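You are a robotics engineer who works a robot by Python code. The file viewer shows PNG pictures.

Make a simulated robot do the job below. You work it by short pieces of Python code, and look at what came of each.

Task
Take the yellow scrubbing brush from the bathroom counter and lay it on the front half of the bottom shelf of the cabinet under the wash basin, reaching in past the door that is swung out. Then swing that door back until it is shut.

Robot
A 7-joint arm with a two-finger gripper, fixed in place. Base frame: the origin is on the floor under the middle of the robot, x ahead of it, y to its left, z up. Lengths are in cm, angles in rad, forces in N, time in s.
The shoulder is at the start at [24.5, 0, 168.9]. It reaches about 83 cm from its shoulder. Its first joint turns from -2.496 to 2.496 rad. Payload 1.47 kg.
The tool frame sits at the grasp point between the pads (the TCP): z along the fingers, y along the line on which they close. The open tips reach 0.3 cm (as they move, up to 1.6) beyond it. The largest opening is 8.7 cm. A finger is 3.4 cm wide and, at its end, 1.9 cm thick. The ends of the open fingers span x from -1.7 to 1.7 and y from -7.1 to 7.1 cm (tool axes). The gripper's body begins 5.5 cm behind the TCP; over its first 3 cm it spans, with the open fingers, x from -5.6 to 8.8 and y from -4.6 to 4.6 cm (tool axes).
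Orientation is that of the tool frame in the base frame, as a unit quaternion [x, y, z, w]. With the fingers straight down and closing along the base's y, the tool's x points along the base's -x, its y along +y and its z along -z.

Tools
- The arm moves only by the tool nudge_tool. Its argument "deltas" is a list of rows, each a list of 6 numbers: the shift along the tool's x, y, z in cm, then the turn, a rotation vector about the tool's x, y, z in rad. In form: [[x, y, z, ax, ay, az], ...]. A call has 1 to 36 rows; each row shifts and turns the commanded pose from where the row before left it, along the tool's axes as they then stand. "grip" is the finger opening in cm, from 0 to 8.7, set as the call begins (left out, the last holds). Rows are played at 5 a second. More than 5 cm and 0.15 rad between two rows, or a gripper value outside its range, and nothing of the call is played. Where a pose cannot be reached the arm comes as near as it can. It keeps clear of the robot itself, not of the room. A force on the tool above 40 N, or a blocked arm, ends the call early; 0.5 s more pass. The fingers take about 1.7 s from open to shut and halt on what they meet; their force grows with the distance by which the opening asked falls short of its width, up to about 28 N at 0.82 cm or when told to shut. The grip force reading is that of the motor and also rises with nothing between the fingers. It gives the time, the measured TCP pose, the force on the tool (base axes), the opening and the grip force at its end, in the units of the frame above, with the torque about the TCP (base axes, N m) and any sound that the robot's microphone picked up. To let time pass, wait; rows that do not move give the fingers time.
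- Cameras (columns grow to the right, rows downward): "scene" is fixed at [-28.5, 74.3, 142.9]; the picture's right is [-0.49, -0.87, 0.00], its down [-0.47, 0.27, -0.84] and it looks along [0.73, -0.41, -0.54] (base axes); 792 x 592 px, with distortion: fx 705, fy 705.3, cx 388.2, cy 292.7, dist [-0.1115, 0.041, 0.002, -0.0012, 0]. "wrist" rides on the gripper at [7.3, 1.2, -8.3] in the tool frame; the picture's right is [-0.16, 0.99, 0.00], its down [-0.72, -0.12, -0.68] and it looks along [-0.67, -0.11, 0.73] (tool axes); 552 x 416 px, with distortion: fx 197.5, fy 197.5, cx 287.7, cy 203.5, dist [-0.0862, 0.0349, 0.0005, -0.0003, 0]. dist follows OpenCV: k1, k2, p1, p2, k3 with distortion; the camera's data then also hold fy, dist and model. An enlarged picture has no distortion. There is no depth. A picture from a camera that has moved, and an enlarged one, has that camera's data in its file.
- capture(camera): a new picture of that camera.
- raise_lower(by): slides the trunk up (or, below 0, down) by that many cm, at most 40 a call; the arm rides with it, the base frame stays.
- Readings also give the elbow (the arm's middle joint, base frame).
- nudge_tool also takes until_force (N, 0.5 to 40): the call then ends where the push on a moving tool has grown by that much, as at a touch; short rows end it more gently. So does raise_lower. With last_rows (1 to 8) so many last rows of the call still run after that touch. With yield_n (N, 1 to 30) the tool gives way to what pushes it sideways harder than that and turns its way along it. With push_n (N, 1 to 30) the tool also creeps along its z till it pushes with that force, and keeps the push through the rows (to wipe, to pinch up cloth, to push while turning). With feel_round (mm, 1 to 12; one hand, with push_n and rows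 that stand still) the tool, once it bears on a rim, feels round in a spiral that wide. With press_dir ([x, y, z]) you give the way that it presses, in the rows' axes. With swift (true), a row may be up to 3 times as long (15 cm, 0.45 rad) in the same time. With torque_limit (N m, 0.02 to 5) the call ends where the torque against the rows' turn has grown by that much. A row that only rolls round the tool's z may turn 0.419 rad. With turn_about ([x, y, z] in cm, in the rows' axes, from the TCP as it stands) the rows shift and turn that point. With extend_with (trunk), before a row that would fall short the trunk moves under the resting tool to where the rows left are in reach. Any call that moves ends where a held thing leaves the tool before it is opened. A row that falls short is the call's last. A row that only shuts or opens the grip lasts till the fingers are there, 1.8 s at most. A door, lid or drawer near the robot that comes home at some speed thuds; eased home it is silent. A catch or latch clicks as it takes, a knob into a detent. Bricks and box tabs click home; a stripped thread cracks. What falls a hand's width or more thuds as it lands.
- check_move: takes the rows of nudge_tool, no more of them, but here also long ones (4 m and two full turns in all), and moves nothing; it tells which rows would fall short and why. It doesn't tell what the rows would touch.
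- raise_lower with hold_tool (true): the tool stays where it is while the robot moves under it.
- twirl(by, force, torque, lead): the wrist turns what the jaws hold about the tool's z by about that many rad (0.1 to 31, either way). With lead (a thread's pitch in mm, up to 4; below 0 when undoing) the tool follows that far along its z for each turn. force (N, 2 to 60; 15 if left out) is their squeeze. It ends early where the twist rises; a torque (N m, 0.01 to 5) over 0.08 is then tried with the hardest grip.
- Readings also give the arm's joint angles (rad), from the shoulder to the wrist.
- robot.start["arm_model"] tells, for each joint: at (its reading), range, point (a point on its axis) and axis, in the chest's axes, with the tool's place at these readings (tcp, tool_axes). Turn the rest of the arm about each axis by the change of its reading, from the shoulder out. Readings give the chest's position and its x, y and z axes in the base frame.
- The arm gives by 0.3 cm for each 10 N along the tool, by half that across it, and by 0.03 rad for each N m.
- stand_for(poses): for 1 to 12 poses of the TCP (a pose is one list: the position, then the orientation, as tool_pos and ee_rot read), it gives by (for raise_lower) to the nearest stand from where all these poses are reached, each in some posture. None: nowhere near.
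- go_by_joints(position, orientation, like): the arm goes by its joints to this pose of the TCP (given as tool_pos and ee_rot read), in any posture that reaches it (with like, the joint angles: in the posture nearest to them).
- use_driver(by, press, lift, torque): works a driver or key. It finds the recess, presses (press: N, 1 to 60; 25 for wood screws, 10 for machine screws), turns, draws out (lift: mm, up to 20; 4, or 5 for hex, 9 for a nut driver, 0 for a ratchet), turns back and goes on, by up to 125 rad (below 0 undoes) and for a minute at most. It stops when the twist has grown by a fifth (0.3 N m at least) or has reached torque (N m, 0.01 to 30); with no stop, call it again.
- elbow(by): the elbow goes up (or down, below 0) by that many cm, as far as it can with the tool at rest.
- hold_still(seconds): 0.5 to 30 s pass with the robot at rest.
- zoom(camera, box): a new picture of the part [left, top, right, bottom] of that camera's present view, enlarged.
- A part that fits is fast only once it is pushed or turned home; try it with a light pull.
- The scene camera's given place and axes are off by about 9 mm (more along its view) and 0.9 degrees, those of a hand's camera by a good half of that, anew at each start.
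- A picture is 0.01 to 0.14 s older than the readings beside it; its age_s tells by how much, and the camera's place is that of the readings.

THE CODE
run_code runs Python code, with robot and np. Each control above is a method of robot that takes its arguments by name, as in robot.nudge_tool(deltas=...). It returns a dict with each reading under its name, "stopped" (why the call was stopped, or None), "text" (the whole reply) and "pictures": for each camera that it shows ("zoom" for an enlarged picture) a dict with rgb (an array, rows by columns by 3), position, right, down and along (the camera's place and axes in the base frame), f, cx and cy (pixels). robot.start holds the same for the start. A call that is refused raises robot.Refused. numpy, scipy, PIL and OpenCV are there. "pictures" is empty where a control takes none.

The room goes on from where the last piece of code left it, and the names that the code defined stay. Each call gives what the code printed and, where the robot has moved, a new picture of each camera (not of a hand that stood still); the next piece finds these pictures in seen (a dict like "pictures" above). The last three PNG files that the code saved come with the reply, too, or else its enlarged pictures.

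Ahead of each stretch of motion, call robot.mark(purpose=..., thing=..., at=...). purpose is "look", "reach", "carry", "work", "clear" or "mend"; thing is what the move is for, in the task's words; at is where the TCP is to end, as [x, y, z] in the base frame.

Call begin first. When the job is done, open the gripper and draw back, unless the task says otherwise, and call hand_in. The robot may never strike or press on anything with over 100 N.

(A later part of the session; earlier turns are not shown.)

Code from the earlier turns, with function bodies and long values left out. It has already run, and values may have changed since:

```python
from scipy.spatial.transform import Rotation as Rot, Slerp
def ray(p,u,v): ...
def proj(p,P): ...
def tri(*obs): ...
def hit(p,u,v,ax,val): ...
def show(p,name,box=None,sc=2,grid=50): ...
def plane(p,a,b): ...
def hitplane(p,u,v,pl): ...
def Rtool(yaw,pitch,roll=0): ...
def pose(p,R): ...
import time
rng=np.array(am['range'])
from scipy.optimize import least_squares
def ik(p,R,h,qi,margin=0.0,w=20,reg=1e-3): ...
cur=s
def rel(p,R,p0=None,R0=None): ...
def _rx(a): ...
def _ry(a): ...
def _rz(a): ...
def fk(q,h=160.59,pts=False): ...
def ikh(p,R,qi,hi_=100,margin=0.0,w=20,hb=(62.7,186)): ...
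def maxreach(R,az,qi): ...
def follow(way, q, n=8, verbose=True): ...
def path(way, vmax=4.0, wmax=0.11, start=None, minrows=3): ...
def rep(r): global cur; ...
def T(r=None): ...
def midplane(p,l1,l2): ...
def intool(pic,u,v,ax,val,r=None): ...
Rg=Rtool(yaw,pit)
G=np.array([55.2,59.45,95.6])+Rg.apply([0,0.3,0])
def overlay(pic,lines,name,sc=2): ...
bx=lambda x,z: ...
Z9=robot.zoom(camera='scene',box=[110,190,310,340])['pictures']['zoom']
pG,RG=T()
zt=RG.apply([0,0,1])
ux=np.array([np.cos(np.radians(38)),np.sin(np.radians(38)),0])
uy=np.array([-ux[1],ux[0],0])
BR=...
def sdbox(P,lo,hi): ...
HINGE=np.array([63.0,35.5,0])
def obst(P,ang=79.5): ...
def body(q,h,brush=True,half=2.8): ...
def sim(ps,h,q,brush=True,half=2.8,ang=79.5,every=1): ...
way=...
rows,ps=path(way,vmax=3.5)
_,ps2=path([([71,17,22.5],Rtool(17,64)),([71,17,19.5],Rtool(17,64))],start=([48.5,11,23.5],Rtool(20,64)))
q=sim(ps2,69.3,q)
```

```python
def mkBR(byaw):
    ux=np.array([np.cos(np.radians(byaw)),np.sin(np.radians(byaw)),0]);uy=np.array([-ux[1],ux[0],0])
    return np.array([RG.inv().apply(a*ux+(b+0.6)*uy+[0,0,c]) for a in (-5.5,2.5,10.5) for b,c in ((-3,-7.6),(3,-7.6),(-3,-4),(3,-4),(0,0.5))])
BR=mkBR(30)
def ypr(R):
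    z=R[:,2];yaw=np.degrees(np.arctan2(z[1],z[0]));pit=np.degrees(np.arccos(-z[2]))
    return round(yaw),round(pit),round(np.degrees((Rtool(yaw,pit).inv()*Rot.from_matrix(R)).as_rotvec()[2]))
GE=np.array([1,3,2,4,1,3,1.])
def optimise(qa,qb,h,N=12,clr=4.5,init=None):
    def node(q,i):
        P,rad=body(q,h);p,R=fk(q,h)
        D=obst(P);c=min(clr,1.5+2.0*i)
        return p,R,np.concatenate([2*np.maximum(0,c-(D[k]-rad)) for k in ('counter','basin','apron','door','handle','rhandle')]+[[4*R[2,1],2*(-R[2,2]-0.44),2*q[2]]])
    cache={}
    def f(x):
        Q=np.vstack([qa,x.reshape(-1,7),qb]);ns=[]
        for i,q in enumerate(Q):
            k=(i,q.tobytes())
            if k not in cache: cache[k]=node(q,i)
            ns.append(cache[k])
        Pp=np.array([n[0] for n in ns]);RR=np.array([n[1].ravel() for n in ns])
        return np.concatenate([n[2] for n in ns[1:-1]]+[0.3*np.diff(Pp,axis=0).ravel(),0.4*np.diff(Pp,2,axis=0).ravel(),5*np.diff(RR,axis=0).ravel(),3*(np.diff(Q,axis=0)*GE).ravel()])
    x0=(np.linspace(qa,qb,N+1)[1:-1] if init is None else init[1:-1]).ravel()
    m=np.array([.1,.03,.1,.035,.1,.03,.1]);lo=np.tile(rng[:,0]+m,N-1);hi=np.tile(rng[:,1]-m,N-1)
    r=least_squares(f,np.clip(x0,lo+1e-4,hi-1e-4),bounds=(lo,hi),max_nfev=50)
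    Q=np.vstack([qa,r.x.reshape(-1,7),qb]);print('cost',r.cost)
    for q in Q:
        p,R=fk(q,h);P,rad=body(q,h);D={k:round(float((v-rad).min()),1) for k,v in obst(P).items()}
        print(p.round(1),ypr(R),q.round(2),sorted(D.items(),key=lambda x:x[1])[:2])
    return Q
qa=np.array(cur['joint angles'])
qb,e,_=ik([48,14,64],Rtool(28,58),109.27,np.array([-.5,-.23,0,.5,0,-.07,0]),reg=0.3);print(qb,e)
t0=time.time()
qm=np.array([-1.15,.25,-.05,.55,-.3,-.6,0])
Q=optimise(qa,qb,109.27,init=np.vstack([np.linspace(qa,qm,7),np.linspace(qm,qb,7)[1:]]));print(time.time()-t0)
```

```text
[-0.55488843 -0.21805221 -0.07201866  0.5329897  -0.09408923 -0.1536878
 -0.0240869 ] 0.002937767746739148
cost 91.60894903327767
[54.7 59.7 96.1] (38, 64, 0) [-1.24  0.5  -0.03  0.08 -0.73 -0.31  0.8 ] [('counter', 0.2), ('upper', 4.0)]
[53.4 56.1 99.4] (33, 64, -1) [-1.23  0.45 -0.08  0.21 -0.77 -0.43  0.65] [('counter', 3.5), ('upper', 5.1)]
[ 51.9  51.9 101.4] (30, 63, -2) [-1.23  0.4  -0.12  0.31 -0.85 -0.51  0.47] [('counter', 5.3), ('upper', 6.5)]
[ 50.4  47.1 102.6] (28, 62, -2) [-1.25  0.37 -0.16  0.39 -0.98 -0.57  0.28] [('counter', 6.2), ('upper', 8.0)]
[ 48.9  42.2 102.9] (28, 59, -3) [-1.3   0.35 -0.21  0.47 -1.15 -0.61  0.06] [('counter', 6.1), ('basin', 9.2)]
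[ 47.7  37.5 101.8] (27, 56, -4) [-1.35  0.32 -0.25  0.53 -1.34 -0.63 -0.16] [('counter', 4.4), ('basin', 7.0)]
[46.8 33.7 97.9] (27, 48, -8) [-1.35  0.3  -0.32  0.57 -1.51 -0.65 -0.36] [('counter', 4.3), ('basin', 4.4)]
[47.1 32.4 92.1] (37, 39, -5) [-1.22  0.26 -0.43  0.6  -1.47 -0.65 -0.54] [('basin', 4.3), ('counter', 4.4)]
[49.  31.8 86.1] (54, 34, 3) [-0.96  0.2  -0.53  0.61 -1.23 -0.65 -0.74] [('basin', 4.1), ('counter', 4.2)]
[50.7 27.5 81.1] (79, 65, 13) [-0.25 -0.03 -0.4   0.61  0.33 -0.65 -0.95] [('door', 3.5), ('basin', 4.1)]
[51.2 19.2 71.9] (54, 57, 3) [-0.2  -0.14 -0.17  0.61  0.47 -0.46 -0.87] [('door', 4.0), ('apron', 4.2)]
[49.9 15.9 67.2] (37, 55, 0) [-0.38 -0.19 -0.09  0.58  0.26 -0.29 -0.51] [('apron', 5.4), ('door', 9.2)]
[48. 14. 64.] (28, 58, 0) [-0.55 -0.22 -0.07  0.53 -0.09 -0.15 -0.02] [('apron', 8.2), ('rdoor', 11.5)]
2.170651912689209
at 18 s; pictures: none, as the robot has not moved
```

```python
res={}
for up in (12,18,24):
    h=109.27+up
    qb,e,_=ik([46,12,h-47],Rtool(26,58),h,np.array([-.5,-.23,0,.5,0,-.07,0]),reg=0.3);print(up,qb.round(2),e)
    res[up]=optimise(qa,qb,h,clr=5)
```

```text
12 [-0.51 -0.24 -0.08  0.52 -0.08 -0.11 -0.04] 0.0023251108483559866
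cost 367.7083494745922
[ 54.7  59.7 108.1] (38, 64, 0) [-1.24  0.5  -0.03  0.08 -0.73 -0.31  0.8 ] [('upper', 4.0), ('counter', 12.2)]
[ 53.1  55.4 107.1] (30, 62, -2) [-1.29  0.42 -0.04  0.21 -0.78 -0.42  0.7 ] [('upper', 5.4), ('counter', 10.8)]
[ 51.3  50.4 106.1] (25, 61, -3) [-1.33  0.35 -0.06  0.31 -0.87 -0.5   0.59] [('upper', 7.1), ('counter', 9.5)]
[ 49.4  45.1 104.7] (20, 59, -5) [-1.39  0.28 -0.07  0.4  -0.97 -0.57  0.48] [('counter', 7.7), ('upper', 9.1)]
[ 47.5  39.8 102.4] (16, 56, -8) [-1.46  0.23 -0.07  0.48 -1.08 -0.61  0.37] [('counter', 4.9), ('basin', 7.9)]
[45.9 35.4 98.3] (11, 50, -15) [-1.49  0.18 -0.09  0.52 -1.14 -0.65  0.28] [('counter', 4.8), ('basin', 5.4)]
[45.2 33.8 92.5] (16, 43, -17) [-1.41  0.12 -0.13  0.54 -1.   -0.64  0.22] [('counter', 4.9), ('basin', 5.3)]
[46.9 33.8 85.4] (25, 36, -17) [-1.19  0.08 -0.15  0.52 -0.72 -0.58  0.12] [('counter', 4.4), ('basin', 4.5)]
[55.2 33.6 75.8] (37, 44, -15) [-0.87  0.07 -0.06  0.38 -0.32 -0.32  0.01] [('side', 0.2), ('door', 0.4)]
[54.5 24.1 69.7] (23, 37, -22) [-0.76  0.01 -0.05  0.38 -0.36 -0.32  0.06] [('door', 4.5), ('apron', 4.6)]
[51.6 18.7 68.8] (27, 42, -11) [-0.65 -0.08 -0.05  0.43 -0.25 -0.25  0.04] [('apron', 5.0), ('basin', 8.0)]
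[48.4 15.  70.8] (28, 50, -5) [-0.57 -0.17 -0.05  0.48 -0.16 -0.18  0.  ] [('apron', 4.9), ('basin', 10.5)]
[46.  12.  74.3] (26, 58, 0) [-0.51 -0.24 -0.08  0.52 -0.08 -0.11 -0.04] [('apron', 6.2), ('basin', 6.7)]
18 [-0.51 -0.24 -0.08  0.52 -0.08 -0.11 -0.04] 0.0023251108483559866
cost 24.650571473740175
[ 54.7  59.7 114.1] (38, 64, 0) [-1.24  0.5  -0.03  0.08 -0.73 -0.31  0.8 ] [('upper', 4.0), ('counter', 18.2)]
[ 53.5  56.1 111.1] (34, 65, -1) [-1.28  0.39 -0.04  0.21 -0.78 -0.38  0.73] [('upper', 4.8), ('counter', 15.1)]
[ 52.1  51.9 108.3] (31, 66, -1) [-1.3   0.3  -0.05  0.31 -0.83 -0.42  0.67] [('upper', 6.0), ('counter', 12.3)]
[ 50.5  47.1 105.6] (30, 67, -1) [-1.33  0.22 -0.06  0.4  -0.87 -0.44  0.62] [('upper', 7.5), ('counter', 9.5)]
[ 48.8  41.9 103. ] (29, 67, -1) [-1.37  0.13 -0.07  0.48 -0.92 -0.45  0.58] [('counter', 7.3), ('upper', 9.1)]
[ 47.2  36.6 100.4] (29, 67, -1) [-1.42  0.05 -0.08  0.54 -0.95 -0.45  0.57] [('counter', 5.0), ('basin', 7.0)]
[45.7 31.7 97.5] (29, 65, -1) [-1.46 -0.03 -0.1   0.59 -0.98 -0.44  0.58] [('counter', 4.9), ('basin', 5.0)]
[44.6 28.1 93.9] (33, 62, 1) [-1.43 -0.1  -0.13  0.61 -0.87 -0.39  0.58] [('basin', 4.9), ('counter', 7.6)]
[44.6 24.8 90.6] (36, 60, 1) [-1.31 -0.16 -0.13  0.61 -0.74 -0.33  0.54] [('basin', 5.0), ('apron', 8.1)]
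[44.8 21.5 87.5] (36, 59, 2) [-1.14 -0.2  -0.13  0.6  -0.58 -0.27  0.45] [('basin', 5.0), ('apron', 7.9)]
[44.9 18.3 84.8] (35, 58, 2) [-0.94 -0.23 -0.12  0.58 -0.42 -0.21  0.31] [('basin', 5.0), ('apron', 7.6)]
[45.2 15.1 82.3] (32, 57, 2) [-0.73 -0.24 -0.1   0.55 -0.25 -0.16  0.14] [('basin', 4.9), ('apron', 7.1)]
[46.  12.  80.3] (26, 58, 0) [-0.51 -0.24 -0.08  0.52 -0.08 -0.11 -0.04] [('basin', 4.0), ('apron', 6.1)]
24 [-0.51 -0.24 -0.08  0.52 -0.08 -0.11 -0.04] 0.0023251107997877152
cost 21.67590958644179
[ 54.7  59.7 120.1] (38, 64, 0) [-1.24  0.5  -0.03  0.08 -0.73 -0.31  0.8 ] [('upper', 4.0), ('counter', 24.2)]
[ 54.1  57.  116.7] (37, 65, 0) [-1.25  0.4  -0.04  0.19 -0.73 -0.35  0.71] [('upper', 4.3), ('counter', 20.6)]
[ 53.4  53.7 113.4] (37, 67, 0) [-1.24  0.31 -0.04  0.29 -0.72 -0.36  0.63] [('upper', 5.0), ('counter', 17.3)]
[ 52.4  49.9 110.3] (38, 68, 0) [-1.23  0.23 -0.05  0.36 -0.71 -0.37  0.56] [('upper', 6.0), ('counter', 14.1)]
[ 51.2  45.8 107.5] (39, 69, 0) [-1.22  0.15 -0.06  0.43 -0.68 -0.36  0.5 ] [('upper', 7.1), ('counter', 11.3)]
[ 50.   41.3 104.8] (41, 69, 1) [-1.21  0.07 -0.07  0.48 -0.65 -0.34  0.44] [('upper', 8.4), ('counter', 9.2)]
[ 48.6  36.8 102.2] (42, 69, 1) [-1.19 -0.01 -0.09  0.53 -0.61 -0.31  0.4 ] [('counter', 6.9), ('basin', 9.3)]
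[47.2 32.3 99.7] (43, 69, 1) [-1.15 -0.08 -0.1   0.56 -0.55 -0.27  0.36] [('counter', 5.0), ('basin', 6.7)]
[45.9 28.  96.9] (44, 67, 2) [-1.09 -0.14 -0.11  0.57 -0.46 -0.24  0.3 ] [('basin', 5.0), ('counter', 6.2)]
[45.  23.7 94. ] (43, 64, 3) [-1.   -0.19 -0.11  0.57 -0.36 -0.2   0.23] [('basin', 5.0), ('apron', 9.8)]
[44.7 19.7 91.2] (40, 62, 3) [-0.88 -0.22 -0.11  0.56 -0.26 -0.16  0.15] [('basin', 5.1), ('apron', 8.5)]
[44.8 15.8 88.6] (34, 59, 2) [-0.72 -0.24 -0.09  0.54 -0.16 -0.13  0.06] [('basin', 4.9), ('apron', 7.8)]
[46.  12.  86.3] (26, 58, 0) [-0.51 -0.24 -0.08  0.52 -0.08 -0.11 -0.04] [('basin', 3.5), ('apron', 6.2)]
at 18 s; pictures: none, as the robot has not moved
```

```python
robot.mark(purpose='carry',thing='yellow scrubbing brush',at=[72,17,20])
r=rep(robot.raise_lower(by=18))
Z10=robot.zoom(camera='scene',box=[60,40,280,205])['pictures']['zoom']
```

```text
{'stopped': None, 't': 21.7, 'tool_pos': [54.72, 59.5, 113.8], 'ee_rot': [-0.277, 0.802, 0.174, 0.5], 'force': [0.3, -0.5, -0.9], 'wrist_torque': [0.02, 0.02, 0.0], 'opening': 1.71, 'grip_force': 30.5, 'joint angles': [-1.246, 0.501, -0.026, 0.079, -0.724, -0.311, 0.794], 'elbow': [34.3, 32.68, 120.61], 'chest position': [0.04, 0.07, 126.75]}
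{'trunk travel left (down, up)': [-64.4, 59.6]}
at 22 s; pictures: scene, wrist, 208_zoom.png
```

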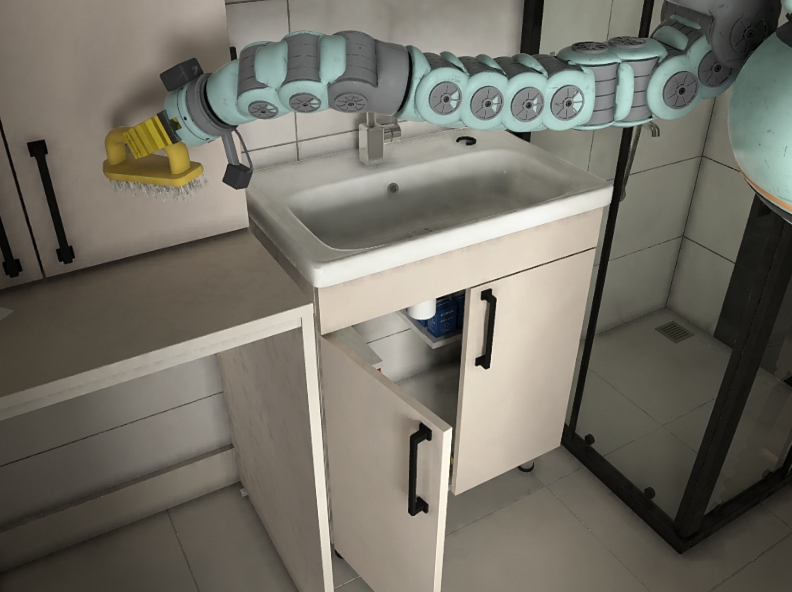

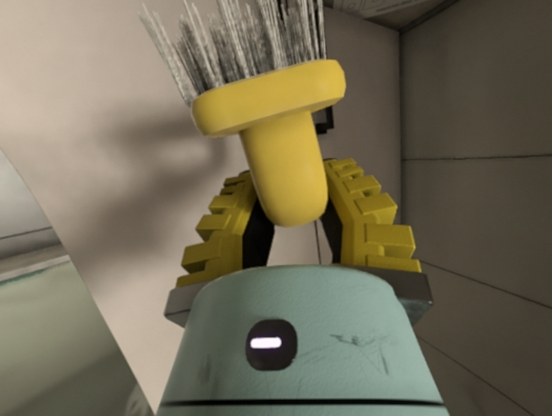

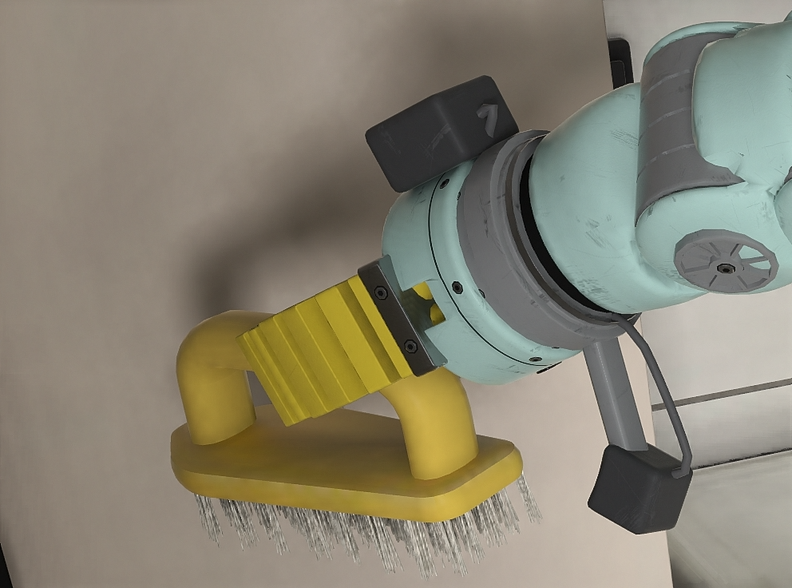

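```python
W6=seen['wrist'];r6=cur
Rb0=Rot.from_euler('z',11,degrees=True);Cb0=np.array([57.3,59.85,88.33])
M={k:Rb0.inv().apply(np.array(v)-Cb0) for k,v in dict(A=(51.21,56.05,88.37),B=(50.33,60.07,88.35),C=(50.84,58.71,91.68),D=(62.29,60.83,91.75),E=(62.0,63.06,88.33),F=(51.0,61.0,88.33)).items()}
def fitb(obs,x0):
    def f(x): 
        R=Rot.from_euler('ZYX',x[3:],degrees=True)
        return np.concatenate([(proj(p,x[:3]+R.apply(M[k]))[0]-[u,v])*np.linalg.norm(x[:3]+R.apply(M[k])-p['position'])/p['f'] for p,k,u,v in obs])
    r=least_squares(f,x0);print(r.x.round(1),np.abs(r.fun).max().round(2));return r.x
xb=fitb([(Z10,'A',538,520),(Z10,'B',462,574),(Z10,'F',424,578),(Z10,'C',457,472),(Z10,'D',234,437),(Z10,'E',212,542),(W6,'A',143,6),(W6,'C',275,118)],[56,61,106,35,0,0])
p,R=T();Rb=Rot.from_euler('ZYX',xb[3:],degrees=True)
BRb=np.array([[a,b,c] for a in (-7.8,0,7.8) for b,c in ((-3,0),(3,0),(-3,3.4),(3,3.4),(0,8))])
BR=R.inv().apply(xb[:3]+Rb.apply(BRb)-p)
h=127.2
way=[([51,47,106.5],Rtool(38,67)),([46.5,33,99.5],Rtool(38,67)),([44.8,23,89],Rtool(36,61)),([45,12,79.5],Rtool(25,60))]
rows,ps=path(way,vmax=3.5)
print(len(rows),robot.check_move(deltas=rows)['text'])
q=sim(ps,h,np.array(cur['joint angles']))
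for hh in np.linspace(h,66,9):
    P,rad=body(q,hh);D={k:round(float((v-rad).min()),1) for k,v in obst(P).items()};print(round(hh),sorted(D.items(),key=lambda x:x[1])[:3])
print(fk(q,0,True).round(1))
```

```text
[ 56.6  60.1 106.   30.4   6.7  -6.7] 0.28
20 every row is in reach
0 [ 54.7  59.5 113.8] [-1.25  0.49 -0.03  0.09 -0.72 -0.31  0.79] 0.0 [('upper', 4.1), ('counter', 16.4), ('basin', 26.7)]
1 [ 54.5  58.7 113.3] [-1.23  0.46 -0.04  0.14 -0.7  -0.34  0.72] 0.01 [('upper', 4.3), ('counter', 15.9), ('basin', 25.9)]
2 [ 53.9  56.7 112.1] [-1.21  0.4  -0.06  0.22 -0.69 -0.37  0.62] 0.01 [('upper', 4.8), ('counter', 14.9), ('basin', 24.1)]
3 [ 53.1  53.9 110.4] [-1.21  0.33 -0.07  0.3  -0.7  -0.39  0.53] 0.0 [('upper', 5.5), ('counter', 13.4), ('basin', 21.3)]
4 [ 52.3  51.1 108.8] [-1.22  0.27 -0.09  0.36 -0.71 -0.41  0.47] 0.0 [('upper', 6.3), ('counter', 11.9), ('basin', 18.6)]
5 [ 51.4  48.3 107.2] [-1.23  0.22 -0.09  0.41 -0.72 -0.42  0.41] 0.0 [('upper', 7.2), ('counter', 10.3), ('basin', 16.0)]
6 [ 50.5  45.4 105.7] [-1.24  0.17 -0.1   0.46 -0.73 -0.42  0.37] 0.0 [('upper', 8.1), ('counter', 8.8), ('basin', 13.9)]
7 [ 49.5  42.5 104.3] [-1.26  0.12 -0.11  0.51 -0.73 -0.43  0.33] 0.0 [('counter', 7.5), ('upper', 9.1), ('basin', 11.5)]
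8 [ 48.4  39.5 103. ] [-1.29  0.08 -0.11  0.55 -0.74 -0.43  0.31] 0.0 [('counter', 6.2), ('basin', 9.1), ('upper', 10.2)]
9 [ 47.5  36.6 101.6] [-1.32  0.03 -0.11  0.58 -0.74 -0.42  0.3 ] 0.0 [('counter', 4.8), ('basin', 7.5), ('upper', 11.8)]
10 [ 46.7  33.8 100.1] [-1.33 -0.02 -0.12  0.61 -0.74 -0.41  0.32] 0.0 [('counter', 3.9), ('basin', 6.3), ('apron', 13.3)]
11 [46.1 31.3 98.1] [-1.34 -0.06 -0.12  0.62 -0.74 -0.39  0.36] 0.0 [('counter', 4.8), ('basin', 4.9), ('apron', 11.8)]
12 [45.6 29.  95.8] [-1.33 -0.1  -0.12  0.62 -0.73 -0.37  0.41] 0.0 [('basin', 4.1), ('counter', 6.9), ('apron', 10.0)]
13 [45.1 26.8 93.2] [-1.31 -0.14 -0.13  0.62 -0.72 -0.34  0.46] 0.0 [('basin', 4.6), ('apron', 8.6), ('counter', 9.1)]
14 [44.9 24.6 90.6] [-1.27 -0.17 -0.13  0.61 -0.71 -0.31  0.5 ] 0.0 [('basin', 4.8), ('apron', 7.9), ('door', 11.1)]
15 [44.8 22.2 88.2] [-1.2  -0.19 -0.12  0.6  -0.69 -0.27  0.55] 0.0 [('basin', 4.9), ('apron', 7.8), ('door', 9.3)]
16 [44.8 19.7 86. ] [-1.11 -0.22 -0.1   0.58 -0.69 -0.23  0.62] 0.0 [('basin', 4.9), ('apron', 7.5), ('door', 8.7)]
17 [44.8 17.2 83.8] [-1.01 -0.23 -0.1   0.55 -0.73 -0.19  0.69] 0.0 [('basin', 4.9), ('apron', 7.4), ('door', 9.8)]
18 [44.9 14.6 81.6] [-0.88 -0.24 -0.09  0.53 -0.78 -0.14  0.76] 0.0 [('basin', 5.3), ('apron', 7.3), ('door', 12.0)]
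19 [45.  12.8 80.1] [-0.76 -0.24 -0.07  0.5  -0.82 -0.11  0.8 ] 0.0 [('basin', 5.1), ('apron', 7.2), ('rdoor', 11.3)]
20 [45.  12.  79.5] [-0.71 -0.24 -0.07  0.49 -0.84 -0.09  0.82] 0.0 [('basin', 5.0), ('apron', 7.2), ('rhandle', 10.3)]
127 [('basin', 5.0), ('apron', 7.2), ('rhandle', 10.3)]
120 [('apron', 7.5), ('basin', 10.0), ('rhandle', 10.2)]
112 [('rhandle', 10.2), ('apron', 10.5), ('rdoor', 10.5)]
104 [('rhandle', 10.3), ('rdoor', 10.5), ('door', 14.5)]
97 [('rdoor', 10.5), ('rhandle', 12.1), ('door', 14.5)]
89 [('rdoor', 10.5), ('door', 14.5), ('rhandle', 15.5)]
81 [('rdoor', 10.5), ('door', 14.5), ('shelf', 15.6)]
74 [('rdoor', 10.5), ('shelf', 10.8), ('door', 14.5)]
66 [('floor', 8.6), ('shelf', 9.4), ('rdoor', 10.5)]
[[ 24.5   0.    8.5]
 [ 24.5   0.    0. ]
 [ 23.6  -0.7  -4.6]
 [ 22.   -2.2  -8.7]
 [ 19.6  -4.2 -12.2]
 [ 17.   -6.  -15.7]
 [ 14.3  -7.5 -19.2]
 [ 13.1  -7.8 -23.7]
 [ 13.8  -6.8 -28.3]
 [ 16.2  -4.6 -31.7]
 [ 19.8  -1.9 -33.2]
 [ 23.4   0.9 -34.7]
 [ 27.    3.3 -36.5]
 [ 30.7   5.3 -38.6]
 [ 35.4   7.5 -41.6]
 [ 45.   12.  -47.7]]
at 22 s; pictures: scene, wrist
```

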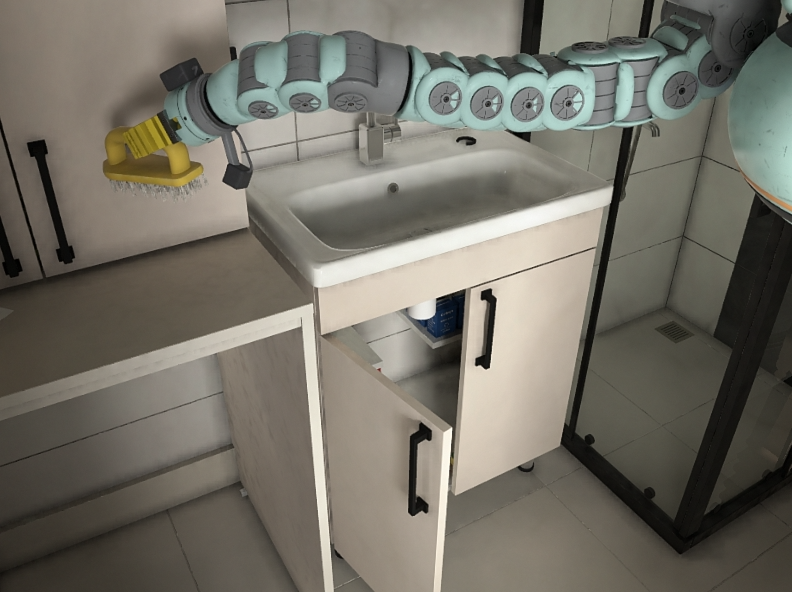

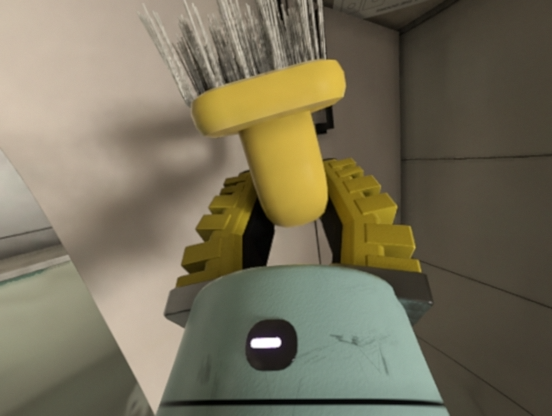

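```python
way=[([51,47,107.3],Rtool(38,67)),([46.3,32.5,100.5],Rtool(38,67)),([44.6,22.5,89.5],Rtool(36,61)),([45,12,79.5],Rtool(25,62))]
rows,ps=path(way,vmax=3.3)
c=robot.check_move(deltas=rows)['text'];print(len(rows),c)
if c.startswith('every row'):
    r=rep(robot.nudge_tool(deltas=rows))
```

```text
21 would fall short: row 19 (row 19: the arm would meet the robot's body; short by 3.1 cm and 0.052 rad; another posture of the arm reaches the last pose; with extend_with the robot looks for a place from which the rows are in reach)
at 22 s; pictures: scene, wrist
```

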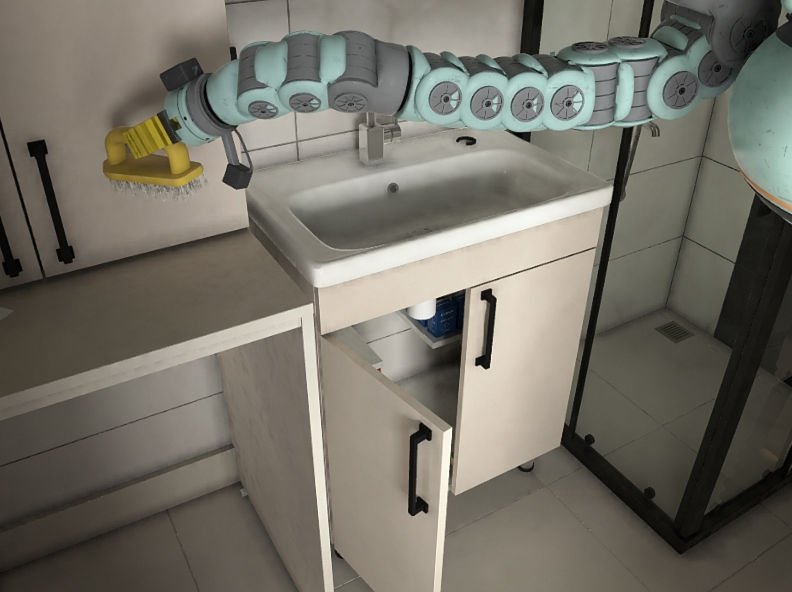

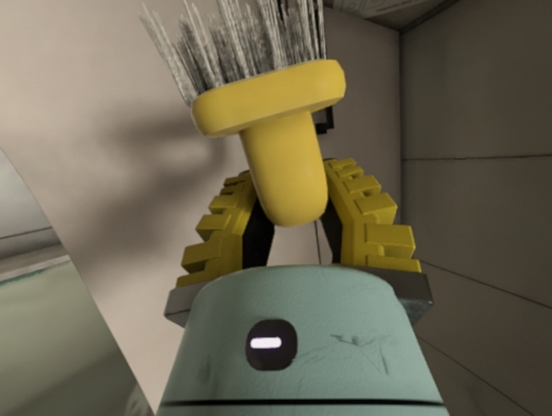

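```python
def mk(dx=0,dp=0):
    return [([51,47,107.3],Rtool(38,66)),([46.5,32.8,100.3],Rtool(38,66)),([45.2+dx,23.5,89.5],Rtool(37,59+dp)),([46.3+dx,17.5,79.5],Rtool(33,55+dp))]
for dx,dp in ((0,0),(-1,0),(0,4),(-1,4),(-2,4)):
    rows,ps=path(mk(dx,dp),vmax=3.3);print(dx,dp,robot.check_move(deltas=rows)['text'])
rows,ps=path(mk(),vmax=3.3)
q=sim(ps,h,np.array(cur['joint angles']))
for hh in np.linspace(h,66,9):
    P,rad=body(q,hh);D={k:round(float((v-rad).min()),1) for k,v in obst(P).items()};print(round(hh),sorted(D.items(),key=lambda x:x[1])[:3])
```

```text
0 0 every row is in reach
-1 0 every row is in reach
0 4 every row is in reach
-1 4 every row is in reach
-2 4 every row is in reach
0 [ 54.7  59.5 113.8] [-1.25  0.49 -0.03  0.09 -0.72 -0.31  0.79] 0.0 [('upper', 4.1), ('counter', 16.4), ('basin', 26.7)]
1 [ 54.5  58.7 113.4] [-1.23  0.46 -0.04  0.14 -0.7  -0.34  0.72] 0.01 [('upper', 4.3), ('counter', 16.0), ('basin', 26.0)]
2 [ 53.9  56.8 112.4] [-1.21  0.4  -0.06  0.22 -0.68 -0.37  0.62] 0.01 [('upper', 4.8), ('counter', 15.1), ('basin', 24.4)]
3 [ 53.1  54.1 110.9] [-1.21  0.34 -0.08  0.29 -0.69 -0.4   0.52] 0.0 [('upper', 5.6), ('counter', 13.8), ('basin', 21.8)]
4 [ 52.3  51.4 109.5] [-1.21  0.28 -0.09  0.36 -0.71 -0.42  0.45] 0.0 [('upper', 6.3), ('counter', 12.4), ('basin', 19.2)]
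5 [ 51.5  48.6 108.1] [-1.22  0.23 -0.1   0.41 -0.72 -0.43  0.39] 0.0 [('upper', 7.1), ('counter', 11.1), ('basin', 16.9)]
6 [ 50.6  45.9 106.8] [-1.24  0.19 -0.1   0.46 -0.72 -0.44  0.34] 0.0 [('upper', 8.0), ('counter', 9.7), ('basin', 14.9)]
7 [ 49.7  43.1 105.5] [-1.26  0.14 -0.11  0.5  -0.73 -0.44  0.3 ] 0.0 [('counter', 8.5), ('upper', 8.9), ('basin', 12.6)]
8 [ 48.7  40.2 104.3] [-1.28  0.1  -0.12  0.54 -0.74 -0.45  0.27] 0.0 [('counter', 7.2), ('upper', 10.0), ('basin', 10.3)]
9 [ 47.7  37.4 103. ] [-1.31  0.05 -0.12  0.58 -0.74 -0.45  0.26] 0.0 [('counter', 6.0), ('basin', 8.6), ('upper', 11.4)]
10 [ 46.9  34.7 101.6] [-1.34  0.01 -0.12  0.61 -0.74 -0.44  0.26] 0.0 [('counter', 4.7), ('basin', 7.5), ('upper', 13.1)]
11 [46.4 32.3 99.9] [-1.34 -0.04 -0.13  0.63 -0.73 -0.42  0.29] 0.0 [('counter', 4.7), ('basin', 6.2), ('apron', 13.2)]
12 [46.  30.1 97.9] [-1.34 -0.08 -0.13  0.63 -0.72 -0.4   0.32] 0.0 [('basin', 4.8), ('counter', 6.1), ('apron', 11.5)]
13 [45.6 27.9 95.5] [-1.32 -0.11 -0.13  0.64 -0.69 -0.38  0.35] 0.0 [('basin', 4.2), ('counter', 7.9), ('apron', 9.7)]
14 [45.3 25.9 92.9] [-1.28 -0.14 -0.13  0.63 -0.66 -0.35  0.38] 0.0 [('basin', 4.5), ('apron', 8.3), ('counter', 10.0)]
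15 [45.2 24.1 90.3] [-1.21 -0.17 -0.13  0.62 -0.61 -0.32  0.4 ] 0.0 [('basin', 4.7), ('apron', 7.7), ('door', 10.6)]
16 [45.2 22.3 87.7] [-1.12 -0.19 -0.11  0.6  -0.55 -0.29  0.41] 0.0 [('basin', 4.7), ('apron', 7.5), ('door', 8.4)]
17 [45.4 20.6 85.1] [-1.02 -0.2  -0.08  0.57 -0.5  -0.25  0.43] 0.0 [('basin', 4.6), ('apron', 7.2), ('door', 7.2)]
18 [45.8 19.  82.3] [-0.93 -0.2  -0.05  0.54 -0.46 -0.21  0.47] 0.0 [('basin', 5.0), ('apron', 6.9), ('door', 7.5)]
19 [46.1 17.9 80.4] [-0.87 -0.19 -0.03  0.52 -0.45 -0.19  0.5 ] 0.0 [('basin', 4.7), ('apron', 6.6), ('door', 8.4)]
20 [46.3 17.5 79.5] [-0.85 -0.19 -0.02  0.5  -0.45 -0.18  0.51] 0.0 [('basin', 4.8), ('apron', 6.4), ('door', 8.6)]
127 [('basin', 4.8), ('apron', 6.4), ('door', 8.6)]
120 [('apron', 7.0), ('door', 8.3), ('basin', 10.6)]
112 [('door', 8.3), ('apron', 10.8), ('handle', 11.3)]
104 [('door', 8.3), ('handle', 11.3), ('side', 14.8)]
97 [('door', 8.3), ('handle', 11.3), ('side', 14.8)]
89 [('door', 8.3), ('handle', 12.4), ('side', 14.8)]
81 [('door', 8.3), ('shelf', 14.7), ('side', 14.8)]
74 [('door', 8.3), ('shelf', 10.0), ('side', 14.8)]
66 [('floor', 7.8), ('door', 8.3), ('shelf', 8.6)]
at 22 s; pictures: scene, wrist
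```

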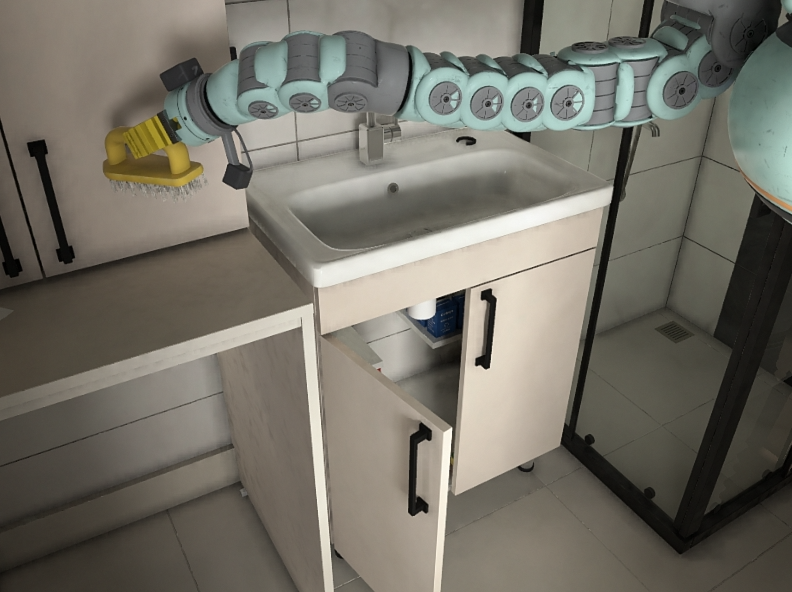

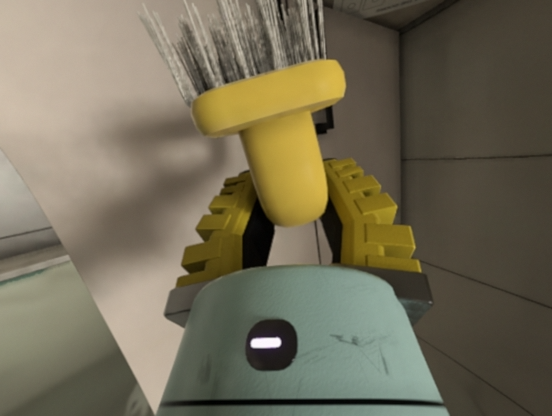

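```python
way=[([51,47,107.3],Rtool(38,65)),([46.5,32.8,100.3],Rtool(38,63)),([45.2,23.5,89.3],Rtool(36,58)),([46.2,16.8,79.5],Rtool(31,58))]
rows,ps=path(way,vmax=3.3)
c=robot.check_move(deltas=rows)['text'];print(len(rows),c)
if c.startswith('every row'):
    r=rep(robot.nudge_tool(deltas=rows))
```

```text
20 would fall short: row 19 (row 19: the arm would meet the robot's body; short by 0.8 cm and 0.0 rad; another posture of the arm reaches the last pose; with extend_with the robot looks for a place from which the rows are in reach)
at 22 s; pictures: scene, wrist
```

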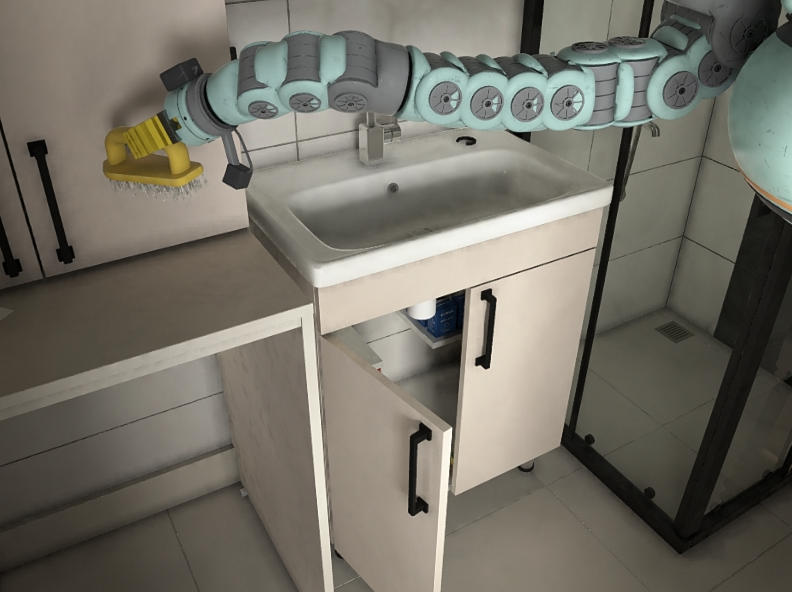

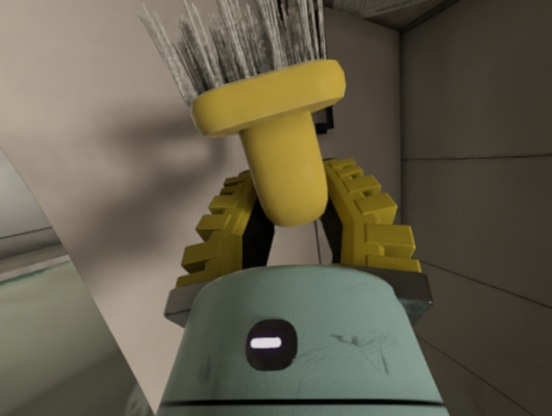

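```python
rs=np.random.RandomState(0)
cands={
'a':[([51,47,107.3],38,65),([46.5,32.8,100.3],38,63),([45.6,24,89.3],36,54),([47,17.5,79],31,50)],
'b':[([51,47,107.3],38,65),([46.5,32.8,100.3],38,63),([45.8,25,89.3],36,54),([48,19.5,77],31,53)],
'c':[([51,47,107.3],35,65),([46.5,32.8,100.3],30,63),([45.3,25,89.3],26,54),([47,19.5,78],22,52)],
'd':[([51,47,107.3],38,65),([46.5,32.8,100.3],38,63),([46,24,89.3],36,50),([48,17.5,79],31,44)]}
for k,c in cands.items():
    ok=0
    for i in range(10):
        rows,ps=path([(np.array(p)+rs.randn(3)*.6,Rtool(y+rs.randn()*2,pt+rs.randn()*2)) for p,y,pt in c],vmax=3.3)
        ok+=robot.check_move(deltas=rows)['text'].startswith('every')
    print(k,ok)
    rows,ps=path([(p,Rtool(y,pt)) for p,y,pt in c],vmax=3.3)
    q=sim(ps,h,np.array(cur['joint angles']),every=2)
```

```text
a 8
0 [ 54.7  59.5 113.8] [-1.25  0.49 -0.03  0.09 -0.72 -0.31  0.79] 0.0 [('upper', 4.1), ('counter', 16.4), ('basin', 26.7)]
2 [ 53.9  56.8 112.4] [-1.21  0.4  -0.06  0.22 -0.68 -0.37  0.62] 0.01 [('upper', 4.8), ('counter', 15.0), ('basin', 24.4)]
4 [ 52.3  51.3 109.5] [-1.21  0.28 -0.09  0.36 -0.7  -0.42  0.44] 0.0 [('upper', 6.4), ('counter', 12.3), ('basin', 19.1)]
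6 [ 50.6  45.8 106.7] [-1.23  0.19 -0.11  0.46 -0.72 -0.45  0.33] 0.0 [('upper', 8.1), ('counter', 9.5), ('basin', 14.8)]
8 [ 48.6  40.  104.2] [-1.28  0.1  -0.12  0.55 -0.74 -0.46  0.25] 0.0 [('counter', 6.9), ('basin', 10.0), ('upper', 10.2)]
10 [ 46.8  34.6 101.5] [-1.33  0.01 -0.13  0.61 -0.74 -0.46  0.22] 0.0 [('counter', 4.4), ('basin', 7.2), ('upper', 13.5)]
12 [46.1 30.  97.6] [-1.33 -0.06 -0.16  0.64 -0.71 -0.43  0.23] 0.01 [('basin', 4.5), ('counter', 6.5), ('apron', 11.0)]
14 [45.7 26.1 92.4] [-1.25 -0.12 -0.19  0.63 -0.64 -0.38  0.23] 0.0 [('basin', 4.4), ('apron', 8.1), ('counter', 10.2)]
16 [45.7 22.5 87.1] [-1.09 -0.16 -0.17  0.6  -0.52 -0.33  0.24] 0.0 [('basin', 4.7), ('apron', 7.3), ('door', 7.4)]
18 [46.4 19.1 81.7] [-0.87 -0.18 -0.1   0.55 -0.38 -0.26  0.26] 0.0 [('basin', 4.4), ('apron', 6.7), ('door', 7.9)]
20 [47.  17.5 79. ] [-0.77 -0.18 -0.06  0.51 -0.33 -0.22  0.28] 0.0 [('basin', 5.0), ('apron', 6.2), ('door', 9.0)]
b 3
0 [ 54.7  59.5 113.8] [-1.25  0.49 -0.03  0.09 -0.72 -0.31  0.79] 0.0 [('upper', 4.1), ('counter', 16.4), ('basin', 26.7)]
2 [ 53.9  56.7 112.3] [-1.21  0.4  -0.06  0.22 -0.68 -0.37  0.62] 0.01 [('upper', 4.8), ('counter', 15.0), ('basin', 24.4)]
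4 [ 52.3  51.2 109.4] [-1.21  0.28 -0.09  0.36 -0.7  -0.43  0.44] 0.0 [('upper', 6.4), ('counter', 12.2), ('basin', 19.0)]
6 [ 50.6  45.6 106.6] [-1.23  0.19 -0.11  0.46 -0.72 -0.45  0.33] 0.0 [('upper', 8.1), ('counter', 9.4), ('basin', 14.7)]
8 [ 48.4  39.7 104.1] [-1.29  0.1  -0.12  0.55 -0.74 -0.46  0.24] 0.0 [('counter', 6.8), ('basin', 9.8), ('upper', 10.4)]
10 [ 46.7  34.2 101.3] [-1.34  0.01 -0.13  0.62 -0.74 -0.46  0.22] 0.0 [('counter', 4.4), ('basin', 7.0), ('upper', 13.8)]
12 [46.1 29.9 97.2] [-1.31 -0.07 -0.14  0.64 -0.68 -0.43  0.25] 0.0 [('basin', 4.3), ('counter', 6.6), ('apron', 10.5)]
14 [45.8 26.2 91.5] [-1.22 -0.12 -0.15  0.63 -0.6  -0.39  0.28] 0.0 [('basin', 4.4), ('apron', 7.8), ('counter', 10.3)]
16 [46.  23.2 85.9] [-1.07 -0.15 -0.13  0.58 -0.52 -0.31  0.35] 0.0 [('basin', 4.3), ('door', 6.1), ('apron', 6.9)]
18 [47.2 20.6 80. ] [-0.89 -0.15 -0.07  0.5  -0.48 -0.22  0.44] 0.0 [('basin', 4.0), ('apron', 5.7), ('door', 6.1)]
20 [48.  19.5 77. ] [-0.8  -0.14 -0.06  0.45 -0.51 -0.17  0.5 ] 0.0 [('apron', 4.9), ('basin', 5.5), ('door', 7.0)]
c 10
0 [ 54.7  59.5 113.8] [-1.25  0.49 -0.03  0.09 -0.72 -0.31  0.79] 0.0 [('upper', 4.1), ('counter', 16.4), ('basin', 26.7)]
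2 [ 53.9  56.8 112.4] [-1.22  0.4  -0.06  0.21 -0.69 -0.37  0.63] 0.01 [('upper', 4.8), ('counter', 15.0), ('basin', 24.4)]
4 [ 52.3  51.3 109.5] [-1.23  0.29 -0.08  0.35 -0.73 -0.43  0.49] 0.0 [('upper', 6.3), ('counter', 12.3), ('basin', 19.1)]
6 [ 50.6  45.8 106.7] [-1.26  0.2  -0.1   0.45 -0.79 -0.45  0.41] 0.0 [('upper', 7.9), ('counter', 9.5), ('basin', 14.6)]
8 [ 48.6  40.  104.3] [-1.33  0.11 -0.11  0.53 -0.85 -0.47  0.36] 0.0 [('counter', 7.0), ('basin', 9.7), ('upper', 10.0)]
10 [ 46.9  34.6 101.6] [-1.4   0.04 -0.12  0.59 -0.92 -0.48  0.38] 0.0 [('counter', 4.9), ('basin', 7.1), ('upper', 13.2)]
12 [46.  30.2 97.6] [-1.43 -0.03 -0.14  0.61 -0.94 -0.46  0.46] 0.0 [('basin', 4.5), ('counter', 7.5), ('apron', 10.9)]
14 [45.4 26.6 92.1] [-1.39 -0.09 -0.16  0.61 -0.9  -0.44  0.56] 0.0 [('basin', 4.6), ('apron', 8.3), ('counter', 11.0)]
16 [45.4 23.5 86.6] [-1.29 -0.13 -0.14  0.57 -0.85 -0.38  0.7 ] 0.0 [('basin', 4.7), ('door', 7.1), ('apron', 7.5)]
18 [46.3 20.7 80.9] [-1.13 -0.14 -0.1   0.51 -0.81 -0.31  0.86] 0.0 [('basin', 3.9), ('apron', 6.4), ('door', 7.3)]
20 [47.  19.5 78. ] [-1.06 -0.14 -0.07  0.47 -0.83 -0.27  0.97] 0.0 [('basin', 5.0), ('apron', 5.6), ('door', 8.2)]
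d 3
0 [ 54.7  59.5 113.8] [-1.25  0.49 -0.03  0.09 -0.72 -0.31  0.79] 0.0 [('upper', 4.1), ('counter', 16.4), ('basin', 26.7)]
2 [ 53.9  56.8 112.4] [-1.21  0.4  -0.06  0.22 -0.68 -0.37  0.62] 0.01 [('upper', 4.8), ('counter', 15.0), ('basin', 24.4)]
4 [ 52.3  51.3 109.5] [-1.21  0.28 -0.09  0.36 -0.7  -0.42  0.44] 0.0 [('upper', 6.4), ('counter', 12.3), ('basin', 19.1)]
6 [ 50.6  45.8 106.7] [-1.23  0.19 -0.11  0.46 -0.72 -0.45  0.33] 0.0 [('upper', 8.1), ('counter', 9.5), ('basin', 14.8)]
8 [ 48.5  40.  104.2] [-1.29  0.1  -0.12  0.55 -0.74 -0.46  0.25] 0.0 [('counter', 6.9), ('basin', 10.0), ('upper', 10.3)]
10 [ 46.8  34.5 101.5] [-1.34  0.01 -0.13  0.61 -0.74 -0.46  0.23] 0.0 [('counter', 4.4), ('basin', 7.2), ('upper', 13.6)]
12 [46.3 30.  97.6] [-1.32 -0.06 -0.18  0.64 -0.72 -0.43  0.18] 0.04 [('basin', 4.4), ('counter', 6.6), ('apron', 10.8)]
14 [46.  26.1 92.3] [-1.23 -0.1  -0.25  0.64 -0.65 -0.4   0.08] 0.0 [('basin', 4.4), ('apron', 8.0), ('counter', 10.5)]
16 [46.1 22.4 87.1] [-1.04 -0.15 -0.24  0.61 -0.5  -0.36  0.04] 0.0 [('basin', 4.7), ('door', 7.1), ('apron', 7.3)]
18 [47.2 19.1 81.7] [-0.77 -0.16 -0.18  0.56 -0.3  -0.31 -0.02] 0.0 [('basin', 4.2), ('apron', 6.5), ('door', 8.1)]
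20 [48.  17.5 79. ] [-0.64 -0.16 -0.13  0.52 -0.21 -0.28 -0.04] 0.0 [('basin', 5.4), ('apron', 5.7), ('door', 9.5)]
at 22 s; pictures: scene, wrist
```

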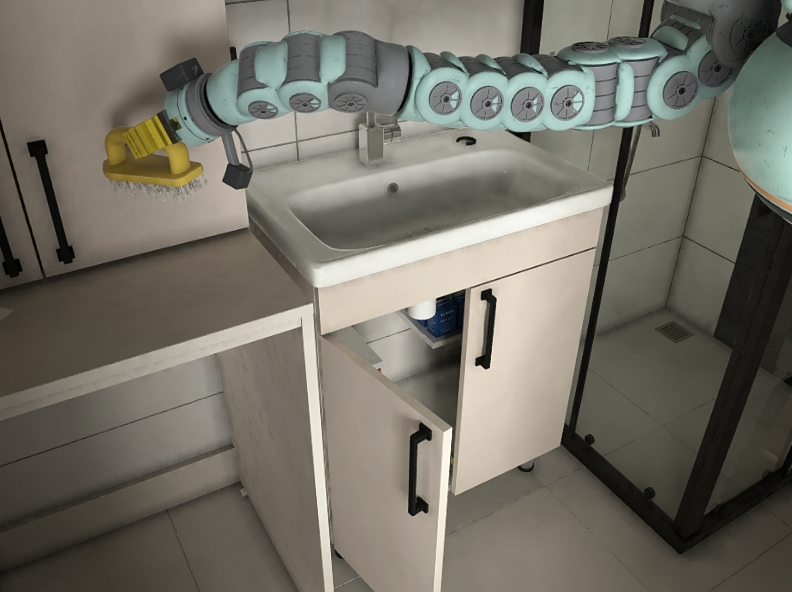

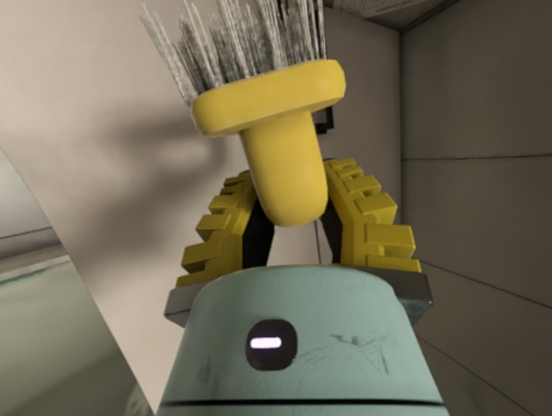

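```python
rows,ps=path([(p,Rtool(y,pt)) for p,y,pt in cands['c']],vmax=3.3)
c=robot.check_move(deltas=rows)['text'];print(len(rows),c)
if c.startswith('every row'):
    r=rep(robot.nudge_tool(deltas=rows))
    q=np.array(r['joint angles'])
    for hh in np.linspace(r['chest position'][2],66,9):
        P,rad=body(q,hh);D={k:round(float((v-rad).min()),1) for k,v in obst(P).items()};print(round(hh),sorted(D.items(),key=lambda x:x[1])[:3])
```

```text
20 every row is in reach
{'stopped': None, 't': 26.3, 'tool_pos': [47.12, 19.55, 78.1], 'ee_rot': [-0.172, 0.882, 0.086, 0.43], 'force': [0.1, 0.9, -1.0], 'wrist_torque': [0.0, -0.03, 0.0], 'opening': 1.36, 'grip_force': 29.7, 'joint angles': [-0.888, -0.138, -0.169, 0.468, -0.852, -0.215, 0.705], 'elbow': [20.19, 2.42, 94.34], 'chest position': [-0.01, 0.08, 126.9]}
{"joints allow a turn about the tool's z of": [1.222, -5.236], 'trunk travel left (down, up)': [-64.4, 59.6]}
127 [('basin', 4.8), ('apron', 5.4), ('door', 8.2)]
119 [('apron', 5.9), ('door', 7.7), ('handle', 9.8)]
112 [('door', 7.2), ('handle', 9.2), ('apron', 11.4)]
104 [('door', 7.2), ('handle', 9.2), ('side', 13.6)]
96 [('door', 7.2), ('handle', 9.2), ('side', 13.6)]
89 [('door', 7.2), ('handle', 9.8), ('side', 13.6)]
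81 [('door', 7.2), ('handle', 12.0), ('shelf', 13.3)]
74 [('door', 7.2), ('shelf', 9.2), ('side', 13.6)]
66 [('floor', 6.3), ('door', 7.2), ('shelf', 7.8)]
at 26 s; pictures: scene, wrist
```

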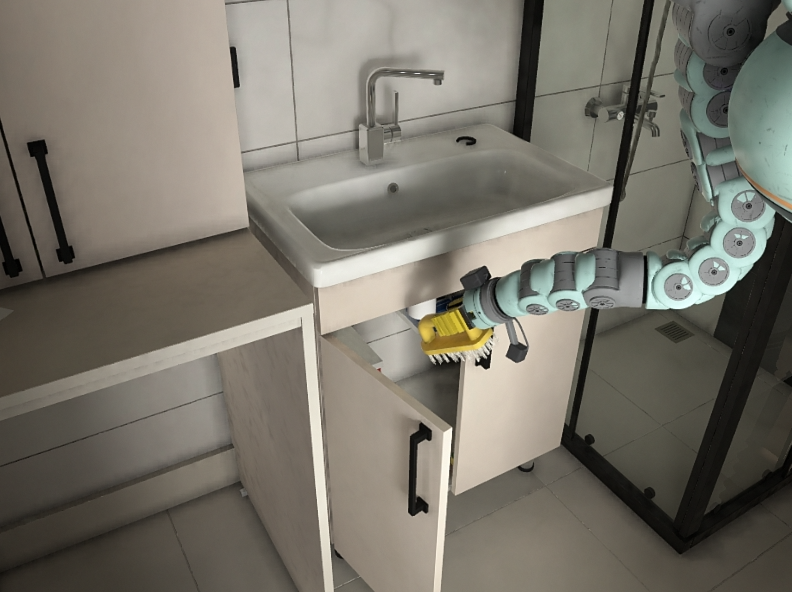

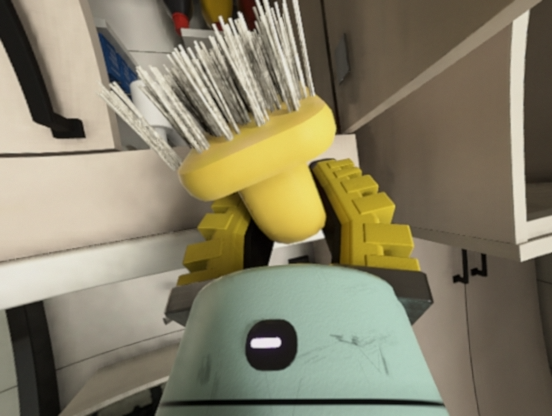

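```python
W7=seen['wrist'];r7=cur
Z11=robot.zoom(camera='scene',box=[405,275,537,374])['pictures']['zoom']
W7b=robot.capture(camera='wrist')
print({k:v for k,v in W7b.items() if k!='pictures'})
show(Z11,'a.png',sc=1.5)
show(W7b['pictures']['wrist'],'b.png',box=[70,0,460,300],sc=3)
```

```text
{'stopped': None, 'text': 'taken', 'taken': ''}
at 26 s; pictures: a.png, b.png
```

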